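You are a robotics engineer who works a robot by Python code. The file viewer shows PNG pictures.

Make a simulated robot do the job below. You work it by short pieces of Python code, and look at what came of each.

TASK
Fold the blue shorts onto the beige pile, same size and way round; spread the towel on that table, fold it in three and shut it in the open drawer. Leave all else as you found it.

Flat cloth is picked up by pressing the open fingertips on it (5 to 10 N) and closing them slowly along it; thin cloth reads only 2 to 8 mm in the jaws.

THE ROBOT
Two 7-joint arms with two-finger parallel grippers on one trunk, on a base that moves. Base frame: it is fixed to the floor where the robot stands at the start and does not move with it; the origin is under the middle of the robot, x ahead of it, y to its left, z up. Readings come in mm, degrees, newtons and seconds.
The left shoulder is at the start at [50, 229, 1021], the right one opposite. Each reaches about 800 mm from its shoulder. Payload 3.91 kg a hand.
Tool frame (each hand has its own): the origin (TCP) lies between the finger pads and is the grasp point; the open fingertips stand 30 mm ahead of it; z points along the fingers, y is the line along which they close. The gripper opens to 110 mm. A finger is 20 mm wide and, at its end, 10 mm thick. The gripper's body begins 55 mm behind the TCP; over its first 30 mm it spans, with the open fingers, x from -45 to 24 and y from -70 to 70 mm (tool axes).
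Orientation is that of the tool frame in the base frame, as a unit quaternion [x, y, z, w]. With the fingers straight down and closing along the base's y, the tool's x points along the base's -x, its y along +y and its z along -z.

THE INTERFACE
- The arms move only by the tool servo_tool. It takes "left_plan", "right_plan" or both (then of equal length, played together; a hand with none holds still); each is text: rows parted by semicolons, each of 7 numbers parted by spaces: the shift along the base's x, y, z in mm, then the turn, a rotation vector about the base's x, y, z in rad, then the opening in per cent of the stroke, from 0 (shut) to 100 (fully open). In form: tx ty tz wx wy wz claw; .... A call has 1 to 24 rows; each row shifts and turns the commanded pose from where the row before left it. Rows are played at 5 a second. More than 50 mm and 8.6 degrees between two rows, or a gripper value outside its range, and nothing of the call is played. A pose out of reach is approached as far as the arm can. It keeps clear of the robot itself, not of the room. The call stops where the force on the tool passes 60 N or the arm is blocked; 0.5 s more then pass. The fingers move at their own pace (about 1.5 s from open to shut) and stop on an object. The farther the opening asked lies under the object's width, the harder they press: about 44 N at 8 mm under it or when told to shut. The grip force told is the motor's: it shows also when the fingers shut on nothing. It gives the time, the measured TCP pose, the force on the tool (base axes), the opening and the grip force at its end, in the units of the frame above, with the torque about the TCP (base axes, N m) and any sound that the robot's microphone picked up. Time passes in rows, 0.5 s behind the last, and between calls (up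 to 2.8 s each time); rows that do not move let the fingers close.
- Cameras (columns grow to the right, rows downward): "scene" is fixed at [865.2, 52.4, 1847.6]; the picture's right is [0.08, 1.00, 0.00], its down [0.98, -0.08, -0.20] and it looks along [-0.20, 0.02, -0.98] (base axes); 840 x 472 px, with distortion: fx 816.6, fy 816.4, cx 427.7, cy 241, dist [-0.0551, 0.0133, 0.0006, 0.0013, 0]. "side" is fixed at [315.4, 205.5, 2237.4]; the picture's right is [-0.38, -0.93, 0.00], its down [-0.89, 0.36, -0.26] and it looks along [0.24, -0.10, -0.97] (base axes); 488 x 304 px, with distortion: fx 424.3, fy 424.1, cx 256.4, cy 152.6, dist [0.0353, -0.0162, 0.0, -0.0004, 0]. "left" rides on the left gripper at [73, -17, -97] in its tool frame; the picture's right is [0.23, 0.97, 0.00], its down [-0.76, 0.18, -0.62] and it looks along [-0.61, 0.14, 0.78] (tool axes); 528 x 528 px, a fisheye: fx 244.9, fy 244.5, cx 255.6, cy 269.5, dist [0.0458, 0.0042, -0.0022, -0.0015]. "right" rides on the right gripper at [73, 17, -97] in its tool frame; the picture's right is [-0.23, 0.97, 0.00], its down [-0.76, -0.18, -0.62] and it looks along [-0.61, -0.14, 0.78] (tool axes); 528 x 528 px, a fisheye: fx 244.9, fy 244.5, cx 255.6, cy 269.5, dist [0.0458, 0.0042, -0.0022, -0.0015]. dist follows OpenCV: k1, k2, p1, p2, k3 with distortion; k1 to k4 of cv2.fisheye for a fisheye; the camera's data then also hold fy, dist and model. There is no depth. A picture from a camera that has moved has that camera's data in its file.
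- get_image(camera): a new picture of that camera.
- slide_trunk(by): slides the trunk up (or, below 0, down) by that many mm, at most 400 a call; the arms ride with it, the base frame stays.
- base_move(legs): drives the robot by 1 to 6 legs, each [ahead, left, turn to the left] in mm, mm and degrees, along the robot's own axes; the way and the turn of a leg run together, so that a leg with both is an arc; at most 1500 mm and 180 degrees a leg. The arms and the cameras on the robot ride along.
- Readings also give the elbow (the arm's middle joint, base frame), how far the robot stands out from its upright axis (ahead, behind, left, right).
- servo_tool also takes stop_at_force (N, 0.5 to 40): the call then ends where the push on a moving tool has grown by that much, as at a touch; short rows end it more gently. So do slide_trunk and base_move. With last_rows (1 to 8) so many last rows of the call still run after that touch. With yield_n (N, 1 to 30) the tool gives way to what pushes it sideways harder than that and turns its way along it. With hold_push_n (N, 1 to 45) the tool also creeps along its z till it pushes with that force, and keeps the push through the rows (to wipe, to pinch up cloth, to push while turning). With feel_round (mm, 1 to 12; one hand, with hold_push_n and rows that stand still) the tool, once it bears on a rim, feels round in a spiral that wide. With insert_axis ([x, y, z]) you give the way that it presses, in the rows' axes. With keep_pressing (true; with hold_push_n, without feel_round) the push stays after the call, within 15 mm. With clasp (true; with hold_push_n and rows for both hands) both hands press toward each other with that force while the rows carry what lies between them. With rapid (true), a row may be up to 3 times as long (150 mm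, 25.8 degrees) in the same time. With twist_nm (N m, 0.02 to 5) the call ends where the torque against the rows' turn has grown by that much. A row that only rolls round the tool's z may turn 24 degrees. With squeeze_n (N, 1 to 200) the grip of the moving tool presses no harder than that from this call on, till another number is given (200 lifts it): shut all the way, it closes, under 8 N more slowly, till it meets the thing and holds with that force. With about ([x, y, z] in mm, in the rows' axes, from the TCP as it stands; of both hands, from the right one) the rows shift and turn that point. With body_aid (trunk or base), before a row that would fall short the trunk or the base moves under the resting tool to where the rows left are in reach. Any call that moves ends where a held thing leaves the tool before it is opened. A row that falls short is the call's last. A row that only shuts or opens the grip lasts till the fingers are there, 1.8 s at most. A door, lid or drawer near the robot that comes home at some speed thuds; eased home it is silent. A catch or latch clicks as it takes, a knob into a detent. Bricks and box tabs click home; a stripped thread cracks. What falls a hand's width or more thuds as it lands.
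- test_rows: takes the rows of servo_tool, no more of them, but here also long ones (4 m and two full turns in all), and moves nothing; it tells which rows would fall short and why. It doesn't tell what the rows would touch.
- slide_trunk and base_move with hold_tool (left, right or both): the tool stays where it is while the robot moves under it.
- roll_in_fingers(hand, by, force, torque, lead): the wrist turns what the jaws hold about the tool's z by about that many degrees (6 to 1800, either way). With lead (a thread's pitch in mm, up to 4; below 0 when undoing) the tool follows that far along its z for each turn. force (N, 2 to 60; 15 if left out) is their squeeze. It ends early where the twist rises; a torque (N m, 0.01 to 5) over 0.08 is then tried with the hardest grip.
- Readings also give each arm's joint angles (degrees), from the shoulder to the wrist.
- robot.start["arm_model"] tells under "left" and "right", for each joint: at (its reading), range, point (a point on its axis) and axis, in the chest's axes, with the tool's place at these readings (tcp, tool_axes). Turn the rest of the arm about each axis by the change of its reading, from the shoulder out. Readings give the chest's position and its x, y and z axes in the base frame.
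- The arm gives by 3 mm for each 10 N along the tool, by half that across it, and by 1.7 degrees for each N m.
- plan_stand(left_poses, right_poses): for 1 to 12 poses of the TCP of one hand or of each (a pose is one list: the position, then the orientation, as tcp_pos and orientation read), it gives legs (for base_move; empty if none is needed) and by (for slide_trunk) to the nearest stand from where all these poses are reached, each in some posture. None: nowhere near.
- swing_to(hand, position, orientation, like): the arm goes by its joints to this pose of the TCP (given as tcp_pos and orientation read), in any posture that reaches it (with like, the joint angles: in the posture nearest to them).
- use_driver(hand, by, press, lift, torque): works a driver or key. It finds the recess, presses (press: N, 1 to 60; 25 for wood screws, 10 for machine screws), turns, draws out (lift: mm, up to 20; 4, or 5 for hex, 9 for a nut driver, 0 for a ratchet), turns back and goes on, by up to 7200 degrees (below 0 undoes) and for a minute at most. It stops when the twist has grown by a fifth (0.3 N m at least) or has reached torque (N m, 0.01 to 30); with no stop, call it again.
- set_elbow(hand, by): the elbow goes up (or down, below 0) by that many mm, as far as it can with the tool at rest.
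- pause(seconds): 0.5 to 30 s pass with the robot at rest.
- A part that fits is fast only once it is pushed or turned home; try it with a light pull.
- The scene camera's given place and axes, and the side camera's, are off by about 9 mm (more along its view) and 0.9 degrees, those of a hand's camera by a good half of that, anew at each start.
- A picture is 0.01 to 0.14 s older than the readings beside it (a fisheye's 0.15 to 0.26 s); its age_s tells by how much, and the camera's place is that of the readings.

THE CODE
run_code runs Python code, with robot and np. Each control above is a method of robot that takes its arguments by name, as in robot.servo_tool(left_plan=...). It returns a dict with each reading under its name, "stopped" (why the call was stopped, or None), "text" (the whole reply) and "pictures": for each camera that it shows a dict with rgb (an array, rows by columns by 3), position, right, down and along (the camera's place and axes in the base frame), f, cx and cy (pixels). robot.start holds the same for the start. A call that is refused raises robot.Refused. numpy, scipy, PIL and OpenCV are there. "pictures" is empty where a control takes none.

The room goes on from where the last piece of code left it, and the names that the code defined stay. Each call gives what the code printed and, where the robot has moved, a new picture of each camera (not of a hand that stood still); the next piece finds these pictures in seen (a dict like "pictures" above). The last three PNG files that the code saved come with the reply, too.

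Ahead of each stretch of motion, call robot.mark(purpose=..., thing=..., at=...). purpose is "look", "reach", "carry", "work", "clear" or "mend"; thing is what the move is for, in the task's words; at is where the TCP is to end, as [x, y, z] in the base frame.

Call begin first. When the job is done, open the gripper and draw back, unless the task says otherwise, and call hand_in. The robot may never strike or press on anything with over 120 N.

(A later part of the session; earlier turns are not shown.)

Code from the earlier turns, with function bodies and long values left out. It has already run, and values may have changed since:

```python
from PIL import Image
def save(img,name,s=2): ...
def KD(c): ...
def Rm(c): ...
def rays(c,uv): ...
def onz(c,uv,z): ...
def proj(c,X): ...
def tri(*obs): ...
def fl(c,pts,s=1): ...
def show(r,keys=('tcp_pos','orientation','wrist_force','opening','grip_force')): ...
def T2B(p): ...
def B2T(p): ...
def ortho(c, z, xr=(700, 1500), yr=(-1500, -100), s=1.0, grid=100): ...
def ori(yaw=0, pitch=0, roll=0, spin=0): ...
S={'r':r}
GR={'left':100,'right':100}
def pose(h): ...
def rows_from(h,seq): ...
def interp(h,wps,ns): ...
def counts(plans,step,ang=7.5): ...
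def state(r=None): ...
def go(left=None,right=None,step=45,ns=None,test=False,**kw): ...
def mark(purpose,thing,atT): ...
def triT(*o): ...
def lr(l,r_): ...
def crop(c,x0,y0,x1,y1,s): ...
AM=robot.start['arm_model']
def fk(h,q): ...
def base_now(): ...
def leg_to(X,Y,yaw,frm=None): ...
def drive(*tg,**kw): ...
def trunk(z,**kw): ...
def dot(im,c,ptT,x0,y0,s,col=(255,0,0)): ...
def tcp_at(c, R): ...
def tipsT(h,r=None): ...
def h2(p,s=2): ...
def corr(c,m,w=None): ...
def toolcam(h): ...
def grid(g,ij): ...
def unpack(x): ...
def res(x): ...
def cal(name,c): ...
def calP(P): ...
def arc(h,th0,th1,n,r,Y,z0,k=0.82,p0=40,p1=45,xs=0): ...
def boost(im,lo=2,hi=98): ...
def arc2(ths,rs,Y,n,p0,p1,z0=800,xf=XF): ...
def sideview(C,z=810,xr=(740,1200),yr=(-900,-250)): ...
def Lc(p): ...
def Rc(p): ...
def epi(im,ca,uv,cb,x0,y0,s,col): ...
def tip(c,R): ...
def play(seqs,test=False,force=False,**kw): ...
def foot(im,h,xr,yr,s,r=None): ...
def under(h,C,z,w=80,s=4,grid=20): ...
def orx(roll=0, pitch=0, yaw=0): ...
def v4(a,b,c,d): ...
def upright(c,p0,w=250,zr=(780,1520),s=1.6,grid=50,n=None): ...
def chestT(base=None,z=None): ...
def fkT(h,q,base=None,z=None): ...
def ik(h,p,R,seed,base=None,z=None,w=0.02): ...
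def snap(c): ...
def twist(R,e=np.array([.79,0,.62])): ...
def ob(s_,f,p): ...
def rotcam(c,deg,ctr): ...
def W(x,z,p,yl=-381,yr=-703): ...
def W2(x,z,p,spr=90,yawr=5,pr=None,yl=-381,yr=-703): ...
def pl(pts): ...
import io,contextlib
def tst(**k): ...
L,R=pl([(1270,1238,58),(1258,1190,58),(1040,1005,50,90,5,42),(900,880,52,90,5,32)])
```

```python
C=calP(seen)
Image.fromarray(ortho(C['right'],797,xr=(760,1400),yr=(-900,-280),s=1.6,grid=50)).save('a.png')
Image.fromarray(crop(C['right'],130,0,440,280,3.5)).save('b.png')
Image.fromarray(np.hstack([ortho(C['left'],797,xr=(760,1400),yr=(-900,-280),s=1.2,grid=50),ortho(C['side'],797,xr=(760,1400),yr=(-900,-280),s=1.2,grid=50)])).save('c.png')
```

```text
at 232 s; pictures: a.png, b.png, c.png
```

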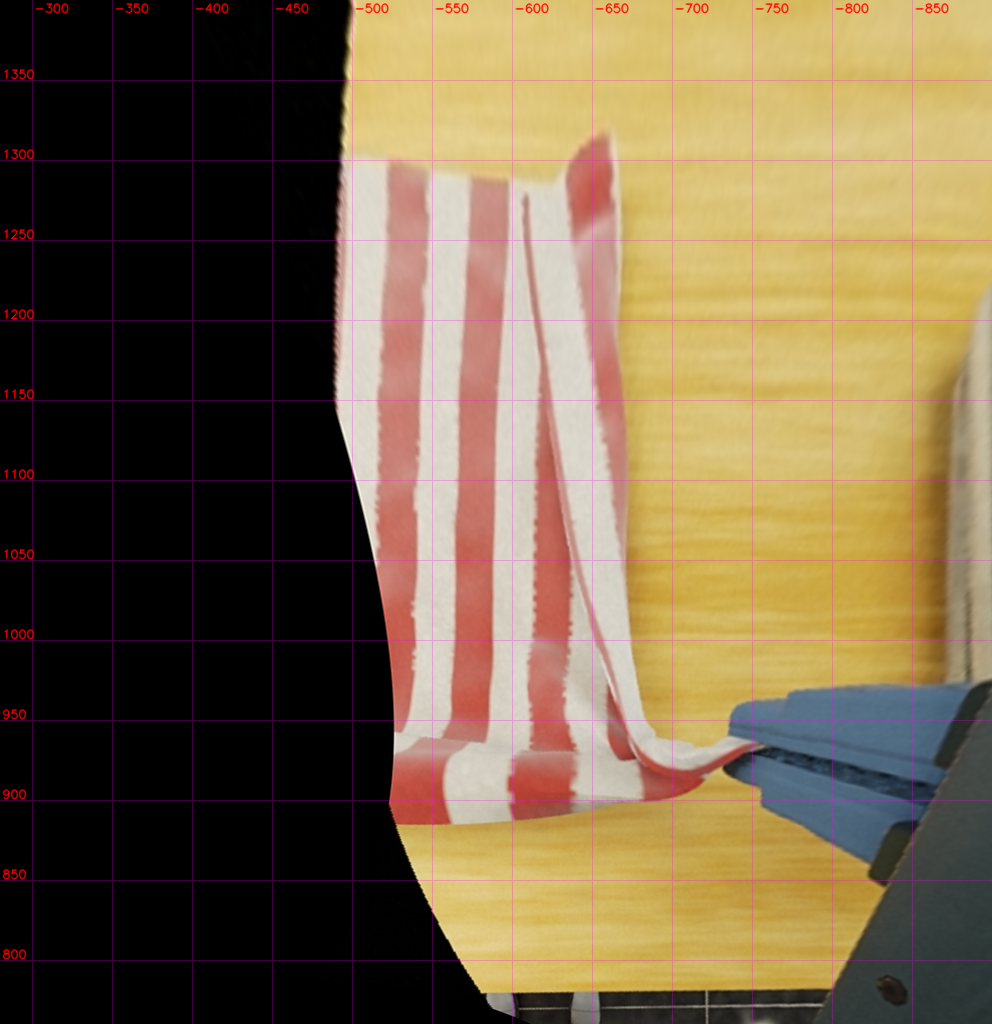

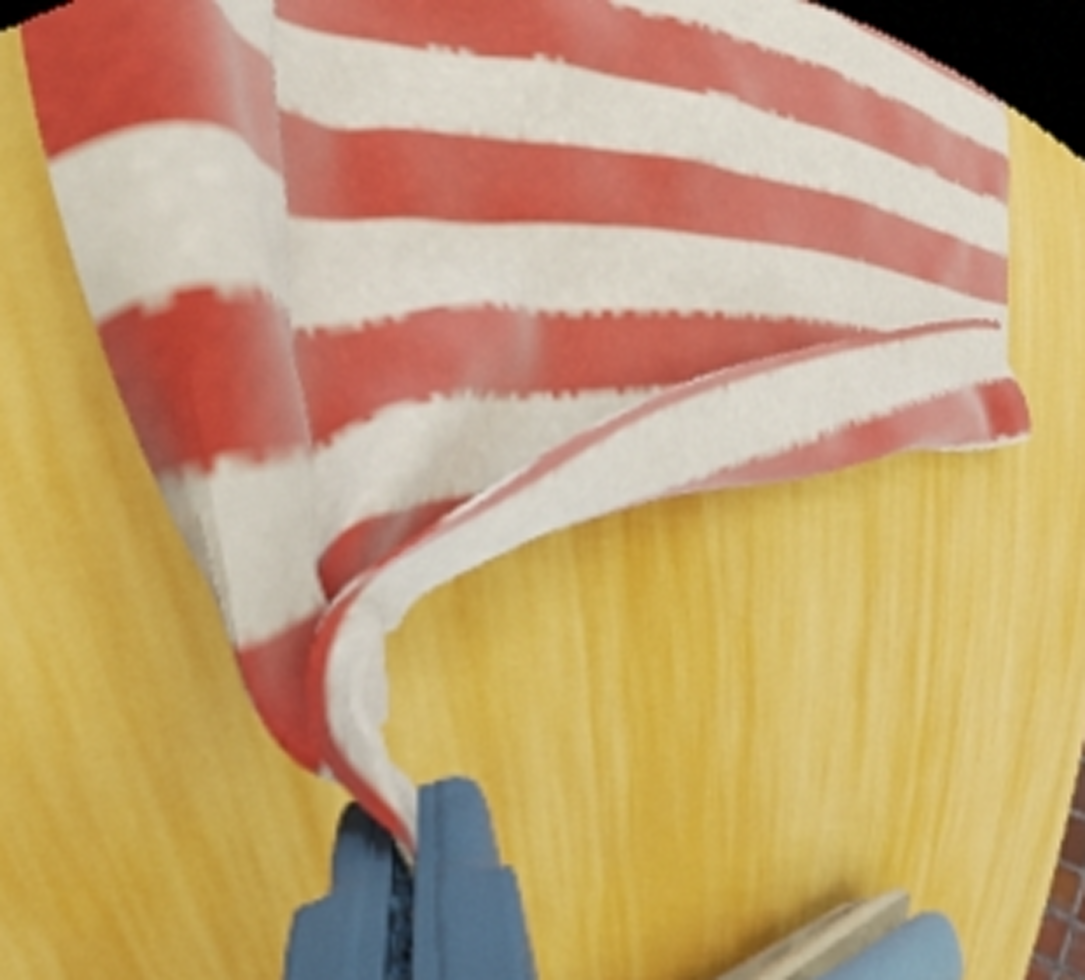

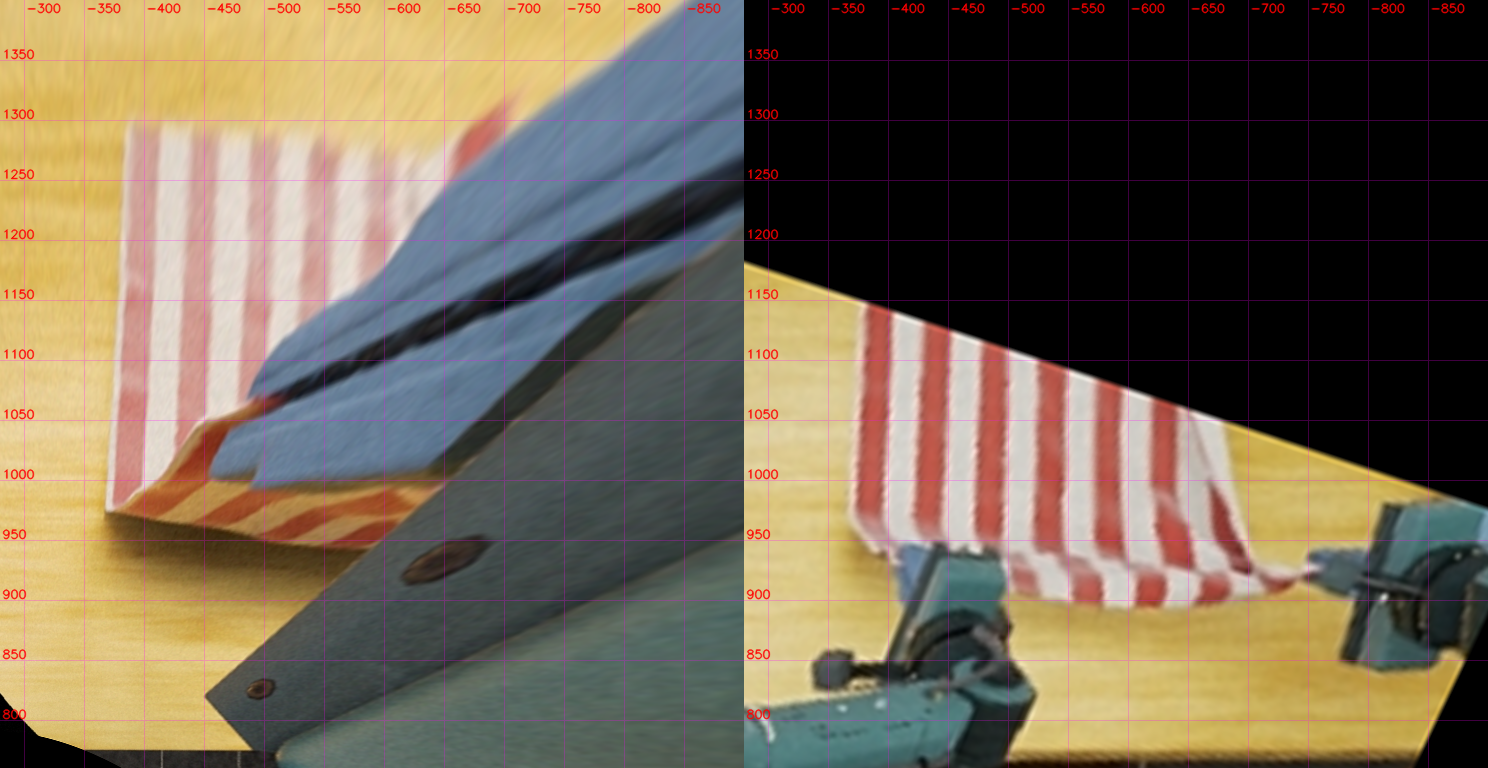

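```python
L,R=pl([(880,878,54,150,5,34),(860,872,56,215,5,36)])
print(tst(left=L,right=R))
L2,R2=pl([(880,878,54,150,5,34),(860,872,56,215,5,36),(815,810,62,215,5,40)])
print(tst(left=L2,right=R2))
L2,R2=pl([(880,878,54,160,5,34),(860,872,56,240,5,36),(815,810,62,240,5,40)])
print(tst(left=L2,right=R2))
L2,R2=pl([(880,878,54,150,5,34),(860,872,56,215,5,30),(815,810,62,215,5,30)])
print(tst(left=L2,right=R2))
```

```text
every row is in reach
right hand would fall short: row 18, 19 (row 18: joint 3, 5 at its end (1 is at the shoulder); short by 11.0 mm and 1.0 degrees; another posture of the arm reaches the last pose; with body_aid the rob
right hand would fall short: row 22, 23 (row 22: joint 5, 7 at its end (1 is at the shoulder); short by 18.0 mm and 1.0 degrees; another posture of the arm reaches the last pose; with body_aid the rob
every row is in reach
at 232 s; pictures: scene, side
```

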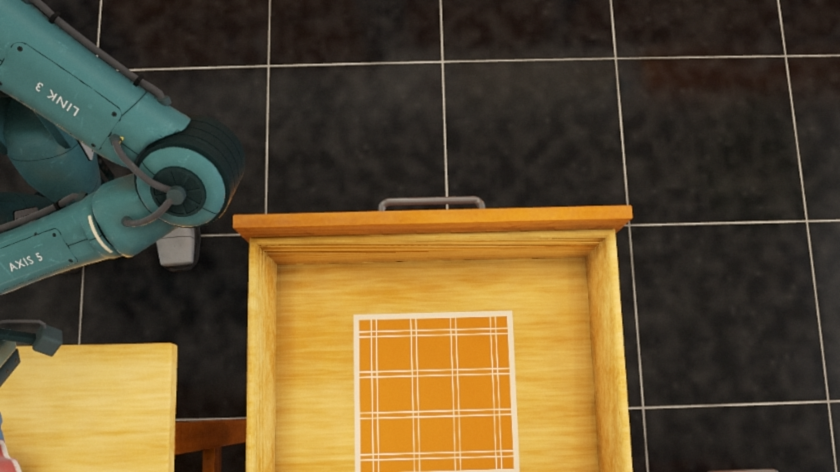

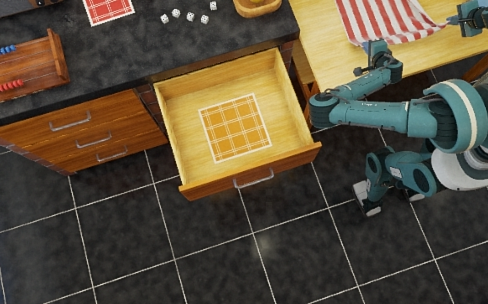

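```python
mark('work','towel',(830,-540,890))
L,R=pl([(878,878,54,150,5,32),(855,874,56,215,5,30)])
r=go(left=L,right=R)
C={k:snap(k) for k in ('side','left','right')}
Image.fromarray(ortho(C['right'],797,xr=(760,1400),yr=(-900,-280),s=1.6,grid=50)).save('a.png')
Image.fromarray(np.hstack([C['left']['rgb'],C['right']['rgb']])).resize((1584,792),Image.BICUBIC).save('b.png')
Image.fromarray(np.hstack([ortho(C['left'],797,xr=(760,1400),yr=(-900,-280),s=1.2,grid=50),ortho(C['side'],797,xr=(760,1400),yr=(-900,-280),s=1.2,grid=50)])).save('c.png')
```

```text
stopped: None t 235.5 base [ 439.9 -563.5] -4.4 chest z 1239.9
 left: T[ 830.6 -379.7  891.5] z-axis[ 83.  -8. -56.] y-axis[55. -4. 83.] F[ 0.5 -3.7  0.4] open 1.8 grip 40.6 q[ 43.  56. -97. 127. -20. -69.   8.] elbow[ 616.  -87. 1100.]
 right: T[ 840.2 -702.6  900.1] z-axis[ 49.   5. -87.] y-axis[-42. -86. -29.] F[-0.6  4.9 -0.1] open 2.6 grip 8.5 q[  58.   46.  -92.  124. -153.   76.  116.] elbow[  683. -1001.  1116.]
  ["left joints allow a turn about the tool's z of: [210.0, -260.0]", "right joints allow a turn about the tool's z of: [80.0, -330.0]"]
at 235 s; pictures: scene, right, left, side, a.png, b.png, c.png
```

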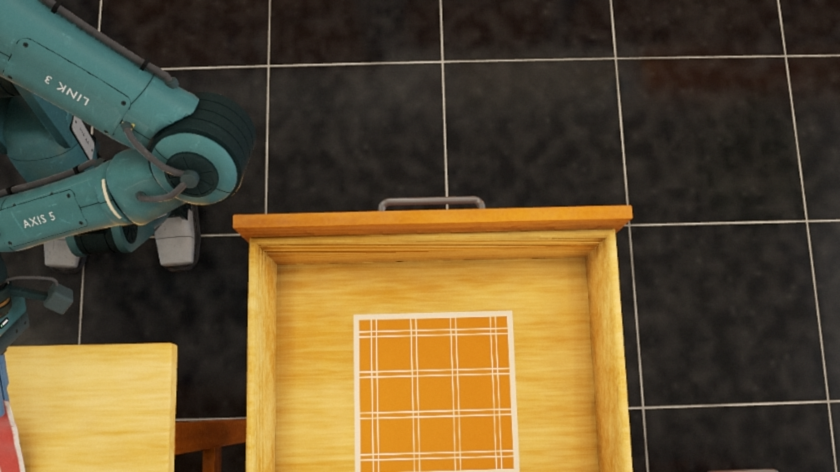

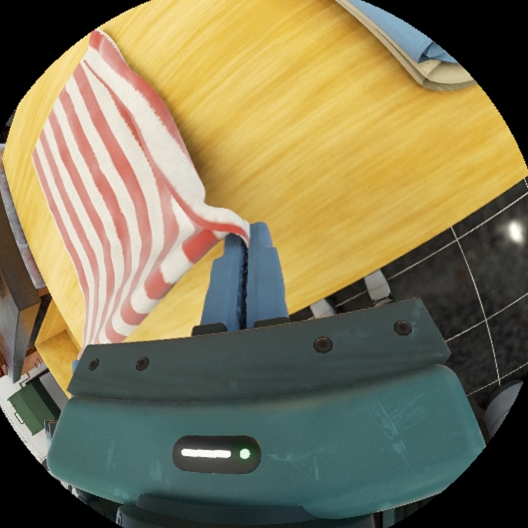

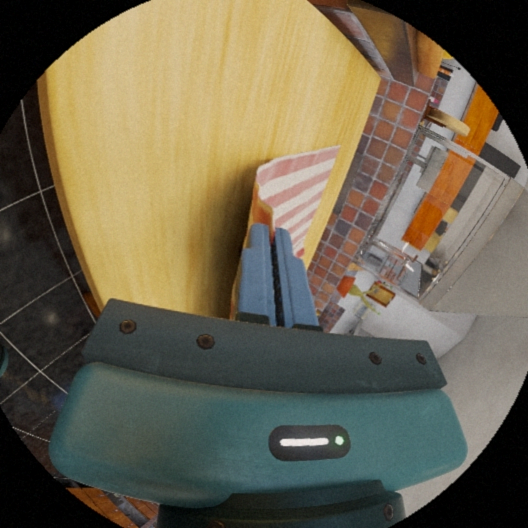

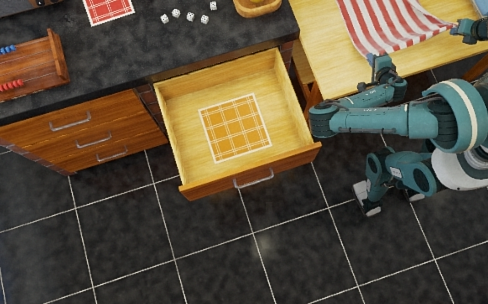

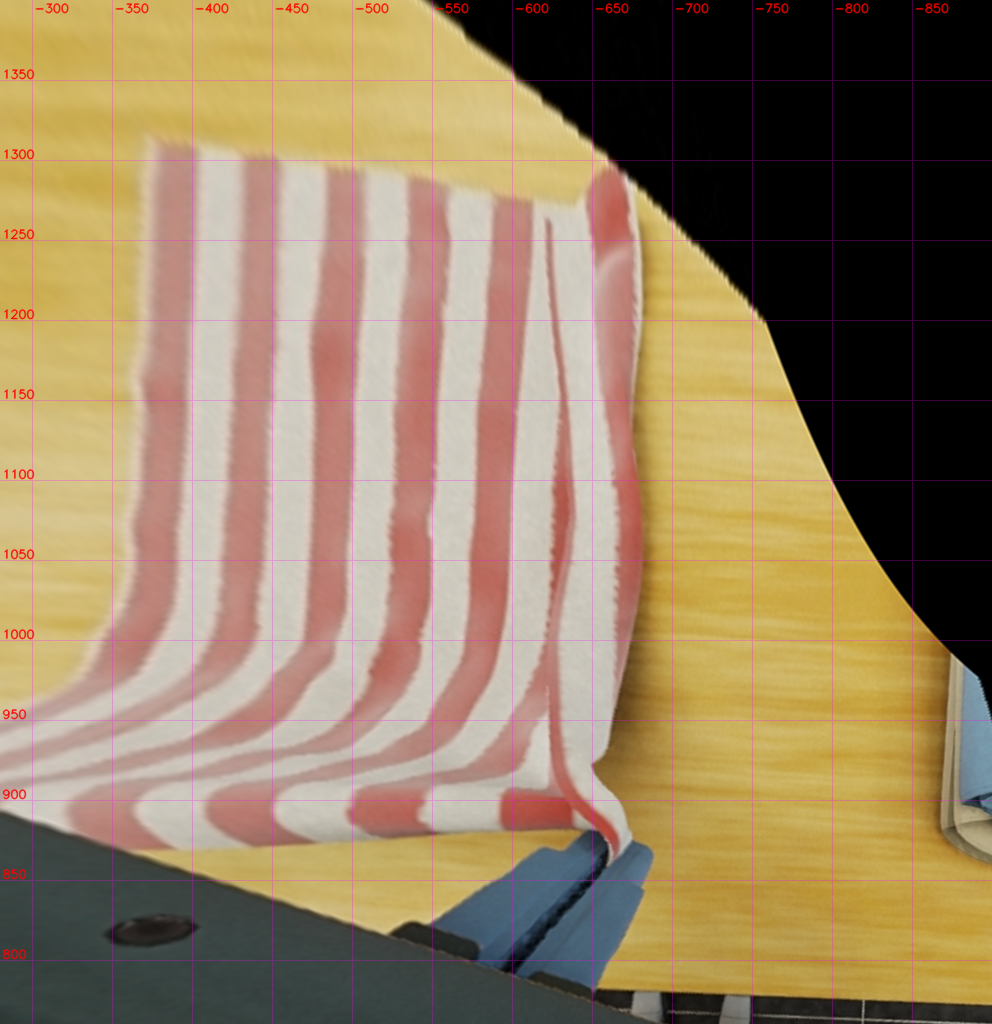

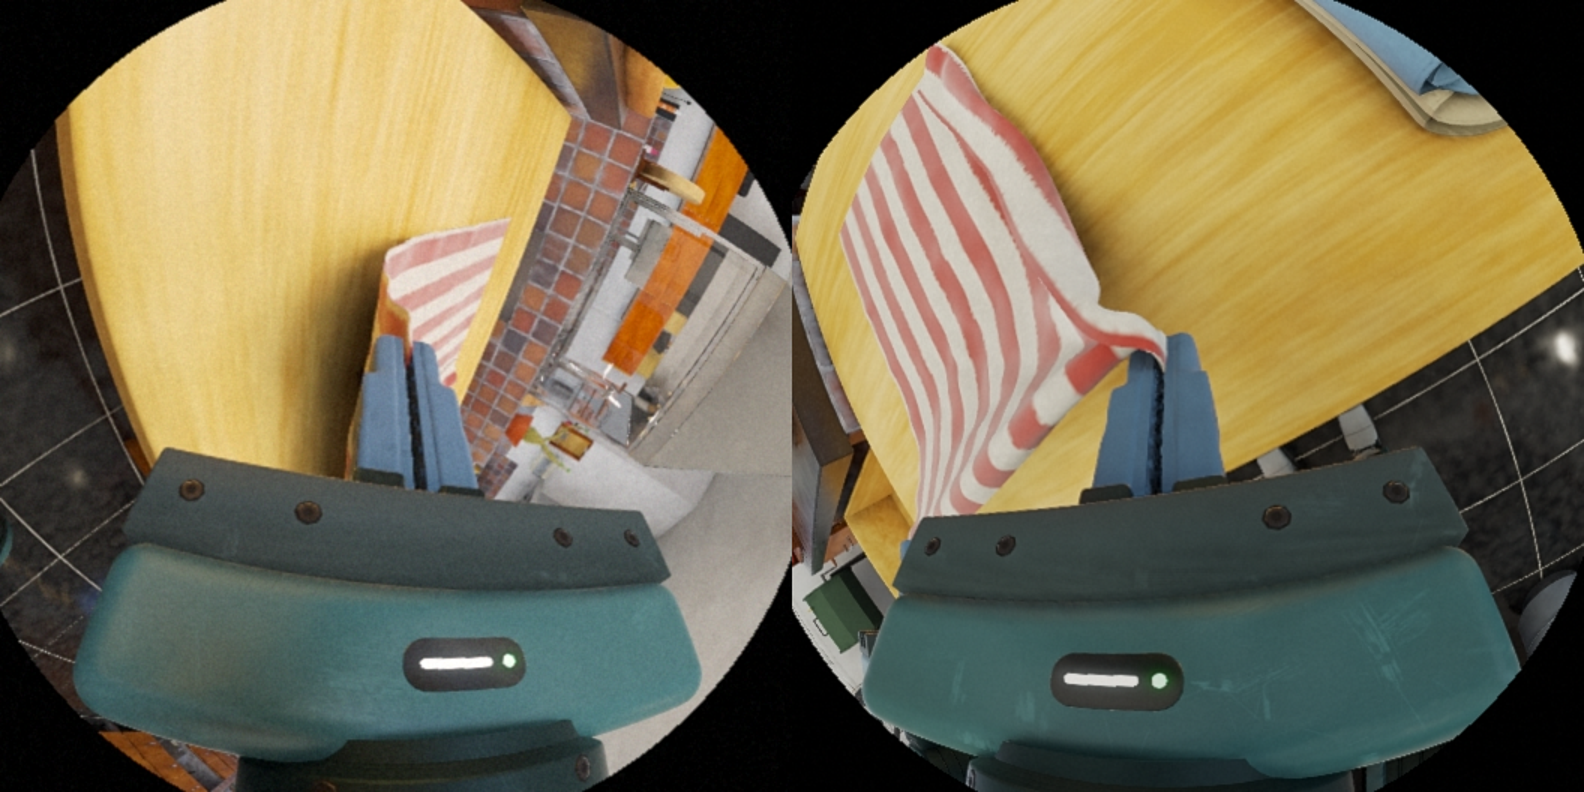

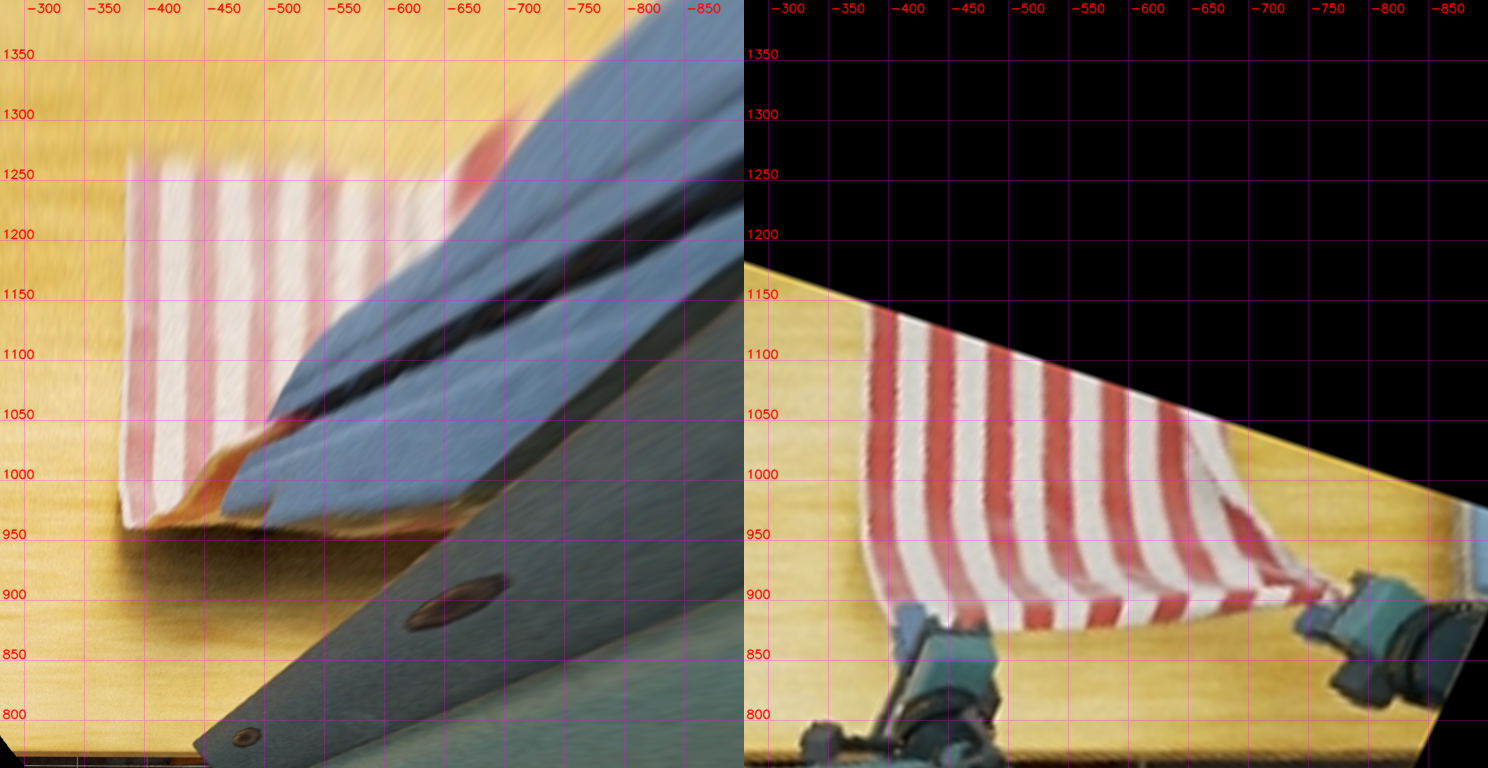

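```python
mark('carry','towel',(795,-540,825))
L,R=pl([(818,845,60,215,5,29),(812,811,62,215,5,28)])
print(tst(left=L,right=R))
r=go(left=L,right=R,step=20)
print(tipsT('left')[:,2].min(),tipsT('right')[:,2].min())
```

```text
every row is in reach
stopped: None t 236.8 base [ 439.9 -563.5] -4.4 chest z 1239.0
 left: T[ 785.2 -379.6  825.1] z-axis[ 88.  -8. -46.] y-axis[46. -4. 89.] F[ 0.4 -5.4  0.5] open 1.8 grip 40.8 q[  32.   52. -103.  117.  -43.  -72.   20.] elbow[ 597. -103. 1062.]
 right: T[ 797.5 -703.4  837.2] z-axis[ 47.   5. -88.] y-axis[-43. -86. -27.] F[-0.5  5.9 -0.3] open 2.9 grip 9.3 q[  50.   45.  -98.  122. -163.   73.  122.] elbow[ 666. -998. 1088.]
  ["left joints allow a turn about the tool's z of: [210.0, -270.0]", "right joints allow a turn about the tool's z of: [50.0, -330.0]"]
801.507845271696 806.5069241121234
at 237 s; pictures: scene, right, left, side
```

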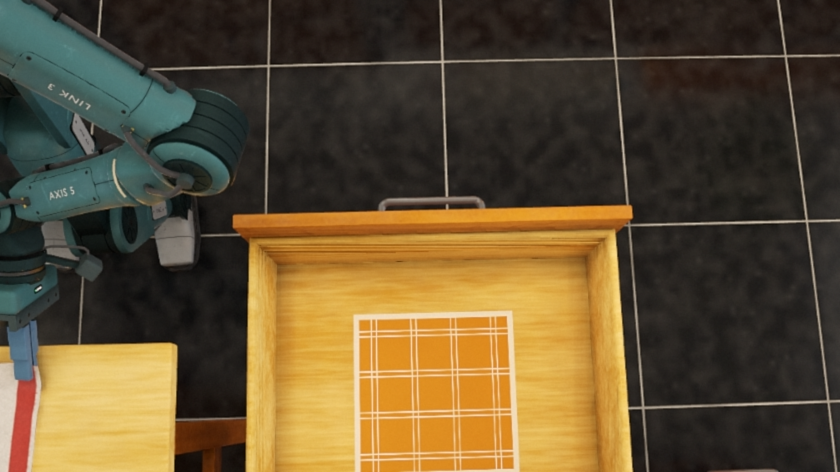

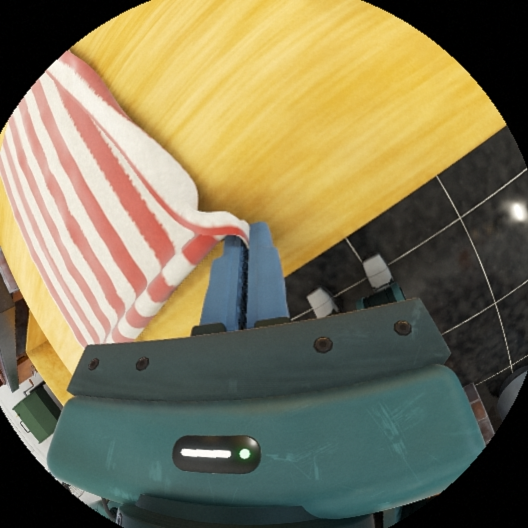

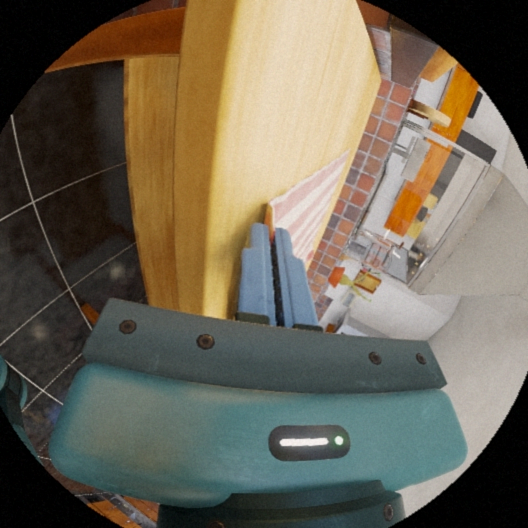

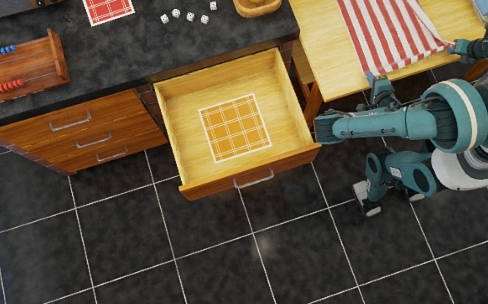

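```python
mark('clear','towel',(830,-720,930))
p,Rr=pose('right')
R1=ori(5,26,0,205)
r=go(right=[(p+[0,4,0],Rr,0),(p+[0,4,0],Rr,18),(p+[0,3,2],Rr,18),(p+[-6,-12,25],Rr,18),(tip((850,-735,905),R1),R1,18)],ns=[1,2,1,2,3])
C={k:snap(k) for k in ('side','right')}
Image.fromarray(ortho(C['right'],799,xr=(760,1400),yr=(-900,-280),s=1.6,grid=50)).save('a.png')
Image.fromarray(C['right']['rgb']).resize((1056,1056),Image.BICUBIC).save('b.png')
Image.fromarray(ortho(C['side'],797,xr=(760,1160),yr=(-900,-280),s=1.6,grid=50)).save('c.png')
```

```text
stopped: None t 239.6 base [ 439.8 -563.5] -4.4 chest z 1240.6
 left: T[ 785.  -377.2  824.3] z-axis[ 88.  -7. -47.] y-axis[47. -4. 88.] F[0.2 0.5 0.2] open 1.8 grip 40.9 q[  32.   52. -103.  117.  -43.  -72.   20.] elbow[ 597. -104. 1062.]
 right: T[ 837.5 -738.3  931.7] z-axis[ 44.   3. -90.] y-axis[-30. -94. -18.] F[-0.4  0.3 -0.1] open 19.5 grip 0.0 q[  65.   53.  -93.  128. -142.   75.  103.] elbow[  672. -1029.  1154.]
  ["right joints allow a turn about the tool's z of: [110.0, -310.0]"]
at 240 s; pictures: scene, right, side, a.png, b.png, c.png
```

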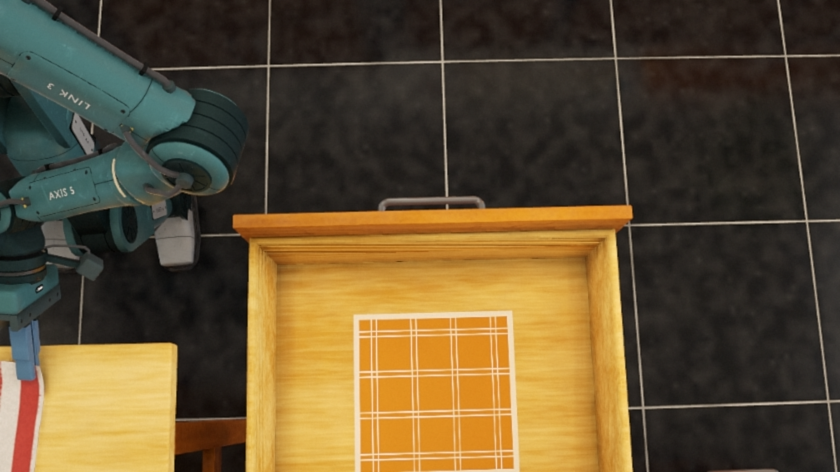

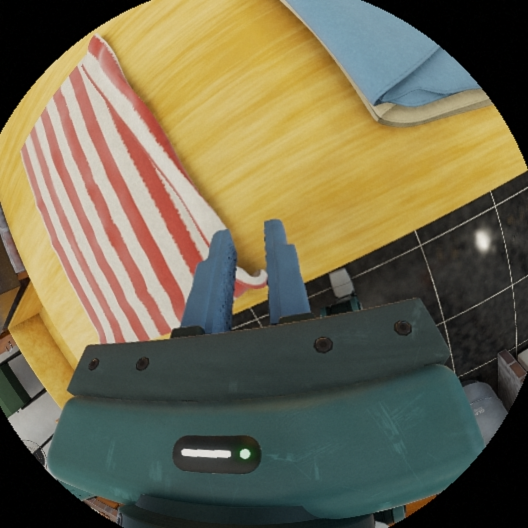

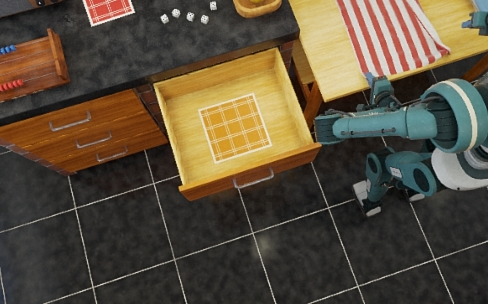

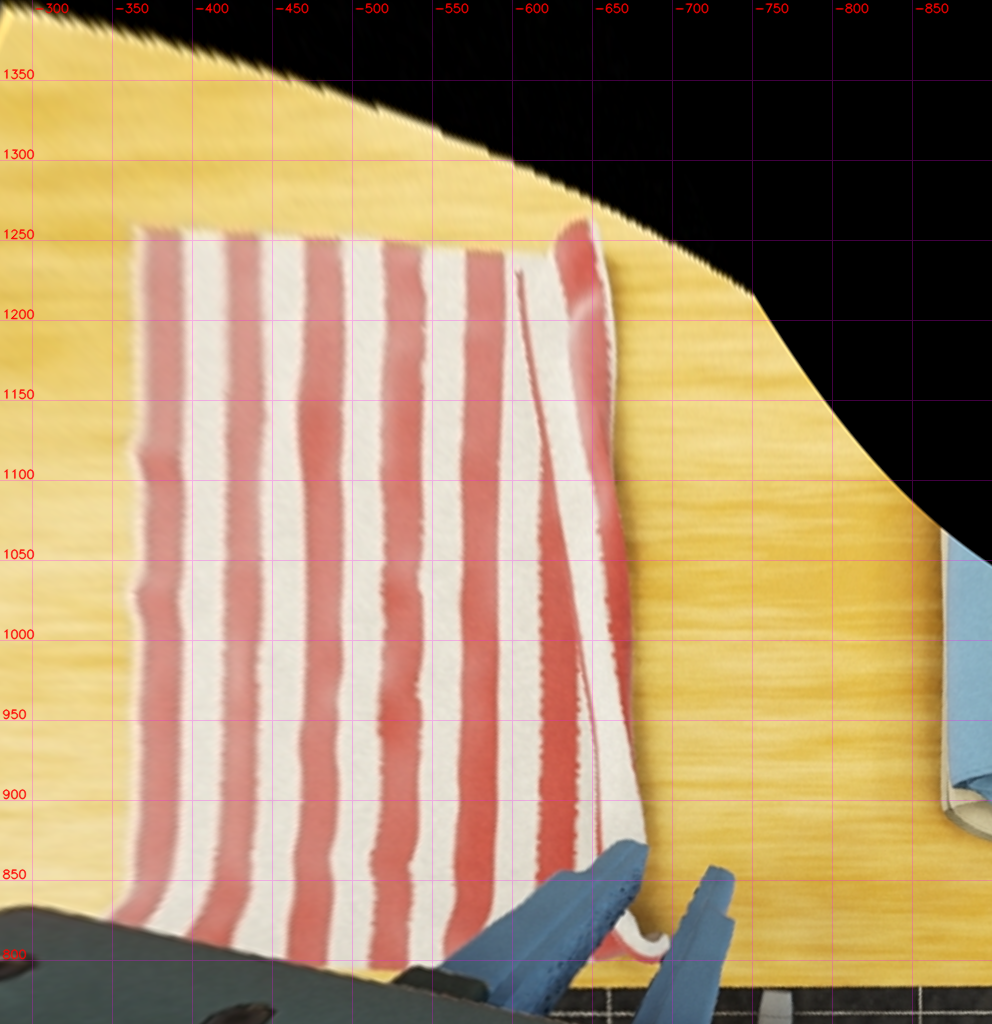

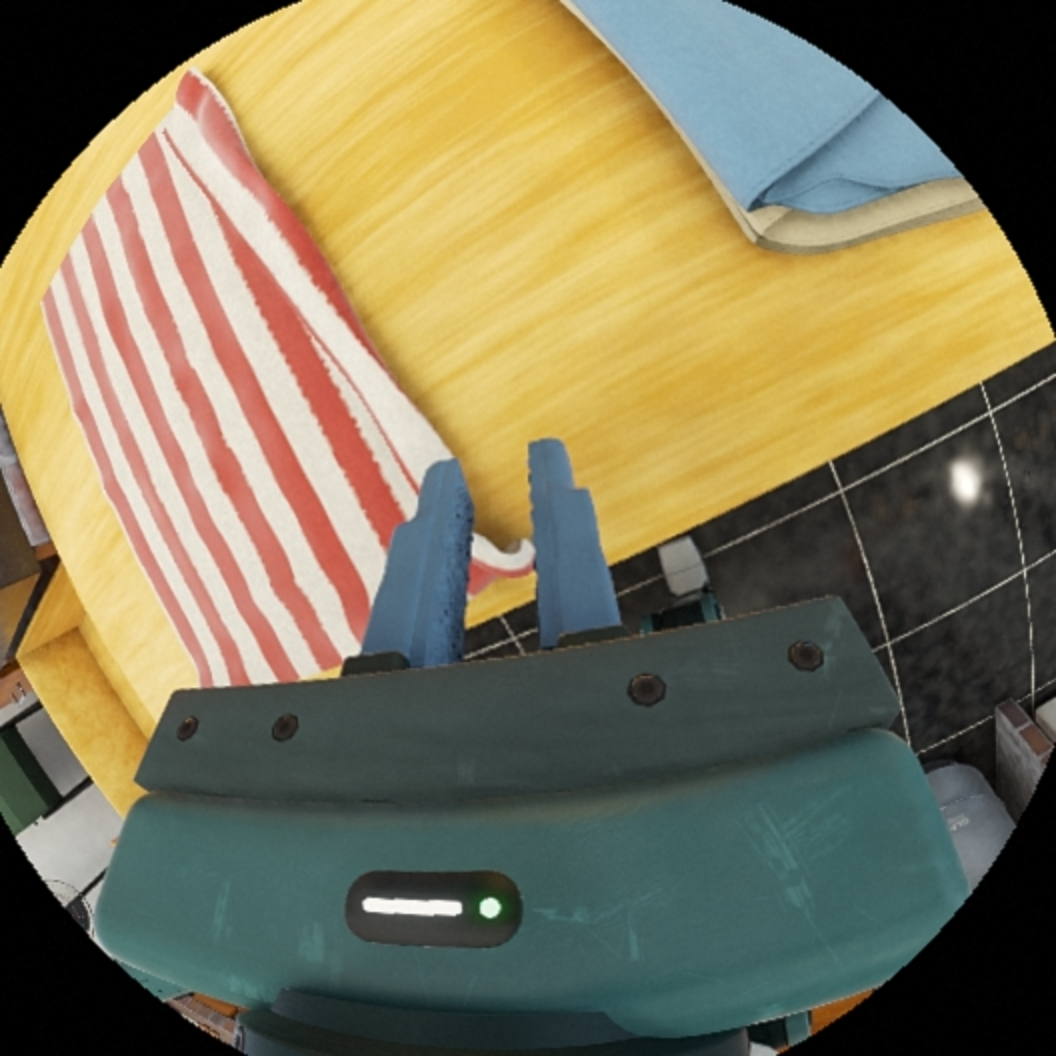

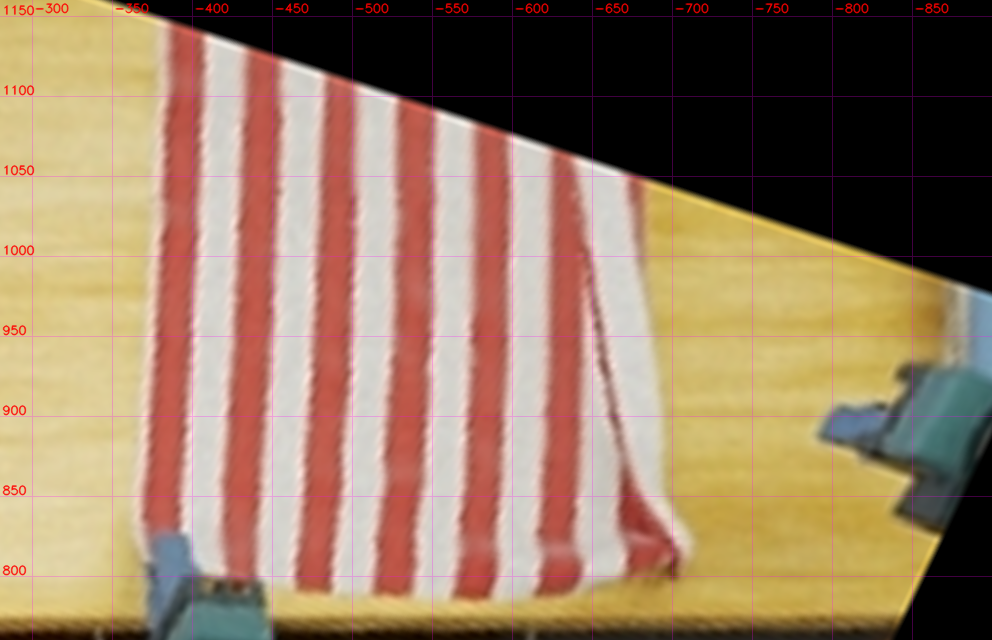

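```python
qL=S['r']['left_joint angles'];qR=S['r']['right_joint angles']
def chk(h,c,R,seed,base,z):
    q,e=ik(h,tip(c,R),R,seed,base,z);return np.round(q),e
for bx,cz in ((535,1130),(550,1150),(560,1180)):
    b=(bx,-540,0);print(bx,cz)
    sl=[80,30,-80,60,0,-60,-40];sr=[80,30,-80,60,-120,60,120]
    print(' anchor',chk('left',(1160,-420,798),ori(0,0,-12,90),sl,b,cz))
    print(' sweep0',chk('right',(1160,-578,803),ori(0,0,3,270),sr,b,cz))
    print(' sweep1',chk('right',(1160,-745,803),ori(0,0,3,270),sr,b,cz))
    print(' nearL',chk('left',(812,-385,798),ori(0,4,0,90),qL,b,cz))
    print(' nearR',chk('right',(812,-695,803),ori(0,4,0,270),qR,b,cz))
    print(' liftL',chk('left',(810,-385,950),ori(0,-20,0,90),qL,b,cz))
    print(' liftR',chk('right',(810,-695,950),ori(0,-20,0,270),qR,b,cz))
    print(' landL',chk('left',(1020,-385,810),ori(0,-30,0,90),sl,b,cz))
    print(' landR',chk('right',(1020,-695,810),ori(0,-30,0,270),sr,b,cz))
    print(' farL',chk('left',(1165,-385,798),ori(0,-4,0,90),sl,b,cz))
    print(' farR',chk('right',(1165,-695,803),ori(0,-4,0,270),sr,b,cz))
    print(' land2L',chk('left',(895,-385,815),ori(0,30,0,90),qL,b,cz))
    print(' land2R',chk('right',(895,-695,815),ori(0,30,0,270),qR,b,cz))
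```

```text
535 1130
 anchor (array([ 66.,   8., -48.,  38.,  57., -88., -70.]), 0.0)
 sweep0 (array([  78.,  -13.,  -72.,    9., -109.,   80.,  111.]), 0.4)
 sweep1 (array([  75.,   19.,  -76.,   41., -103.,   84.,  111.]), 0.0)
 nearL (array([ 53.,  50., -81., 139.,  56., -94.,  -4.]), 0.0)
 nearR (array([  44.,   48.,  -70.,  140., -126.,  101.,  172.]), 0.0)
 liftL (array([  68.,   43.,  -60.,  127.,  107., -113.,   -3.]), 0.0)
 liftR (array([ 89.,  48., -83., 127., -67.,  99., 172.]), 0.0)
 landL (array([  65.,   16.,  -64.,   52.,   77., -115.,  -55.]), 0.0)
 landR (array([ 72.,  18., -79.,  52., -90., 108., 126.]), 0.0)
 farL (array([ 74.,  -2., -46.,  15.,  44., -89., -78.]), 0.1)
 farR (array([  77.,    1.,  -74.,   17., -108.,   86.,  105.]), 0.1)
 land2L (array([ 54.,  50., -86., 140.,  27., -91.,  -3.]), 0.0)
 land2R (array([  45.,   49.,  -77.,  140., -155.,   94.,  172.]), 0.0)
550 1150
 anchor (array([ 62.,  11., -50.,  44.,  58., -87., -67.]), 0.0)
 sweep0 (array([  74.,   -4.,  -76.,   28., -108.,   81.,  121.]), 0.0)
 sweep1 (array([  72.,   22.,  -78.,   48., -103.,   82.,  115.]), 0.0)
 nearL (array([ 50.,  50., -84., 140.,  51., -92.,  -3.]), 0.0)
 nearR (array([  39.,   48.,  -71.,  140., -132.,   99.,  172.]), 0.0)
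 liftL (array([  66.,   44.,  -62.,  130.,  104., -111.,   -2.]), 0.0)
 liftR (array([ 91.,  49., -89., 130., -69.,  94., 172.]), 0.0)
 landL (array([  61.,   17.,  -60.,   57.,   73., -115.,  -54.]), 0.0)
 landR (array([ 70.,  20., -81.,  57., -89., 106., 128.]), 0.0)
 farL (array([ 68.,   4., -51.,  30.,  48., -91., -71.]), 0.0)
 farR (array([  74.,    8.,  -77.,   31., -106.,   86.,  112.]), 0.0)
 land2L (array([ 51.,  50., -89., 140.,  22., -90.,  -1.]), 0.0)
 land2R (array([  39.,   49.,  -77.,  140., -161.,   93.,  172.]), 0.0)
560 1180
 anchor (array([ 59.,  11., -51.,  45.,  58., -84., -67.]), 0.0)
 sweep0 (array([  71.,   -3.,  -78.,   30., -109.,   78.,  122.]), 0.0)
 sweep1 (array([  69.,   22.,  -79.,   49., -104.,   79.,  116.]), 0.0)
 nearL (array([ 47.,  50., -88., 138.,  45., -89.,  -3.]), 0.0)
 nearR (array([  36.,   49.,  -76.,  138., -138.,   95.,  172.]), 0.0)
 liftL (array([  62.,   45.,  -64.,  132.,   99., -108.,   -4.]), 0.0)
 liftR (array([ 90.,  49., -96., 132., -74.,  89., 172.]), 0.0)
 landL (array([  56.,   16.,  -56.,   57.,   67., -114.,  -55.]), 0.0)
 landR (array([ 67.,  20., -82.,  57., -90., 103., 127.]), 0.0)
 farL (array([ 64.,   5., -52.,  32.,  49., -89., -70.]), 0.0)
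 farR (array([  71.,    9.,  -78.,   33., -106.,   83.,  114.]), 0.0)
 land2L (array([ 47.,  50., -92., 138.,  15., -87.,   1.]), 0.0)
 land2R (array([  36.,   50.,  -79.,  137., -164.,   89.,  172.]), 8.0)
at 240 s; pictures: none, as the robot has not moved
```

```python
mark('clear','towel',(760,-380,850))
p,Rl=pose('left')
r=go(left=[(p+[0,0,6],Rl,14),(p+[-2,0,6],Rl,14),(p+[-30,2,12],Rl,14),(p+[-36,2,45],Rl,20)],ns=[2,1,2,2])
mark('reach','towel',(1160,-500,880))
AL=ori(0,0,-20,90);SR=ori(0,0,2,90)
L=[(tip((860,-400,915),ori(-3,38,-8,90)),ori(-3,38,-8,90),60),(tip((1045,-430,925),AL),AL,100)]
R=[(tip((930,-680,925),ori(3,14,0,148)),ori(3,14,0,148),60),(tip((1045,-598,930),SR),SR,100)]
print(tst(left=L,right=R))
r=go(left=L,right=R)
r=drive((555,-540,0))
r=trunk(1170)
```

```text
stopped: None t 242.0 base [ 439.9 -563.5] -4.4 chest z 1240.6
 left: T[ 749.  -375.8  868.8] z-axis[ 88.  -7. -47.] y-axis[47. -4. 88.] F[0.2 0.6 0.1] open 22.4 grip 0.0 q[  30.   56. -103.  129.  -45.  -78.   15.] elbow[ 578.  -86. 1076.]
 right: T[ 837.4 -738.3  931.2] z-axis[ 44.   3. -90.] y-axis[-31. -94. -18.] F[-0.4  0.3 -0.3] open 19.5 grip 0.0 q[  65.   53.  -93.  128. -142.   75.  103.] elbow[  672. -1028.  1154.]
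  ["left joints allow a turn about the tool's z of: [210.0, -270.0]"]
every row is in reach
stopped: None t 246.3 base [ 439.9 -563.5] -4.4 chest z 1241.0
 left: T[1045.  -418.8  953.1] z-axis[ -0. -34. -94.] y-axis[100.  -0.  -0.] F[0.2 0.5 0.3] open 110.0 grip 0.0 q[ 74.  23. -80.  51.  94. -75. -65.] elbow[ 772. -231. 1166.]
 right: T[1044.6 -599.2  960.4] z-axis[   0.    3. -100.] y-axis[100.   0.   0.] F[-0.2 -0.1 -0.2] open 110.0 grip 0.1 q[ 82.  -1. -92.  36. -92.  81. -53.] elbow[ 796. -768. 1195.]
  ["left joints allow a turn about the tool's z of: [100.0, -240.0]", "right joints allow a turn about the tool's z of: [220.0, -110.0]"]
[[115.0, 24.0, 0.5]]
stopped: None t 247.4 base [ 555.9 -540.8] -3.2 chest z 1241.0
 left: T[1164.3 -387.1  951.3] z-axis[ -0. -34. -94.] y-axis[100.   1.  -1.] F[0.7 0.5 0.3] open 110.0 grip 0.1 q[ 74.  23. -80.  51.  94. -76. -65.] elbow[ 888. -203. 1166.]
 right: T[1165.1 -567.5  958.5] z-axis[  -0.    3. -100.] y-axis[100.   1.  -0.] F[ 0.4  0.  -0.3] open 110.0 grip 0.0 q[ 82.  -1. -92.  36. -92.  81. -53.] elbow[ 915. -739. 1195.]
stopped: None t 248.9 base [ 555.7 -540.9] -3.2 chest z 1169.7
 left: T[1161.2 -387.4  882.6] z-axis[  0. -34. -94.] y-axis[100.   1.   0.] F[0.4 0.5 0.3] open 110.0 grip 0.0 q[ 75.  23. -80.  52.  95. -75. -65.] elbow[ 888. -202. 1096.]
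 right: T[1162.7 -568.3  890.8] z-axis[   0.    3. -100.] y-axis[100.   1.   0.] F[-0.3 -0.   0.2] open 110.0 grip 0.1 q[ 82.  -0. -92.  36. -92.  81. -53.] elbow[ 916. -741. 1123.]
at 249 s; pictures: scene, right, left, side
```

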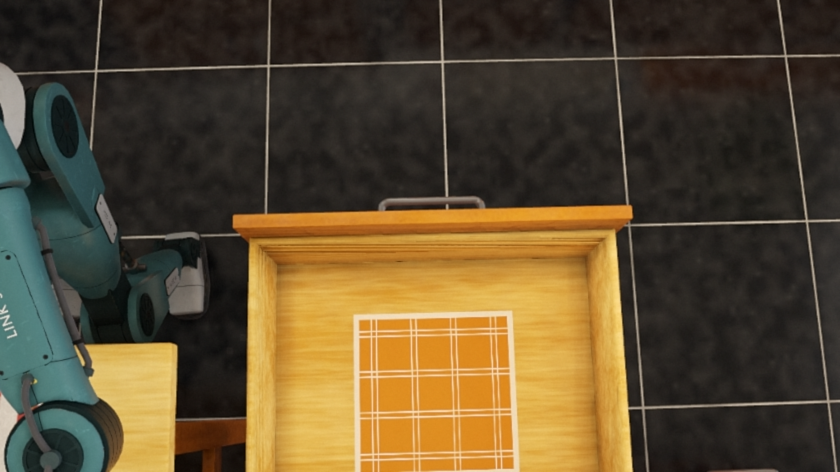

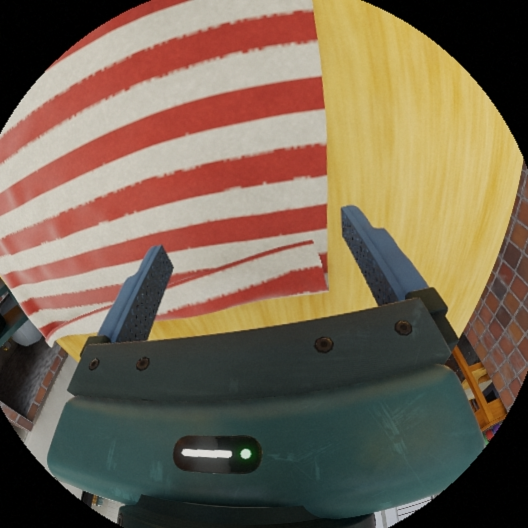

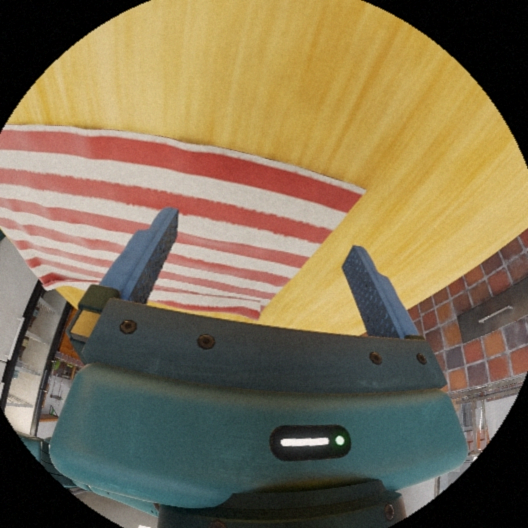

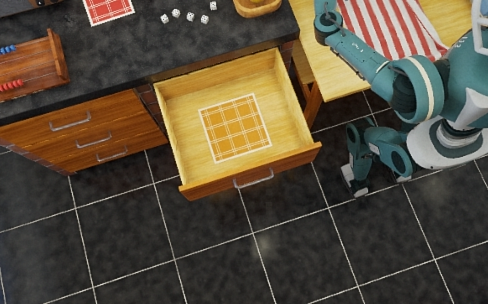

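```python
C=calP(seen)
xr=(760,1320);yr=(-800,-300)
a=foot(ortho(C['right'],800,xr=xr,yr=yr,s=1.6,grid=50),'right',xr,yr,1.6)
b=foot(ortho(C['left'],798,xr=xr,yr=yr,s=1.6,grid=50),'left',xr,yr,1.6)
Image.fromarray(np.hstack([b,a])).save('a.png')
Image.fromarray(crop(C['right'],30,190,400,360,4)).save('b.png')
```

```text
at 249 s; pictures: a.png, b.png
```

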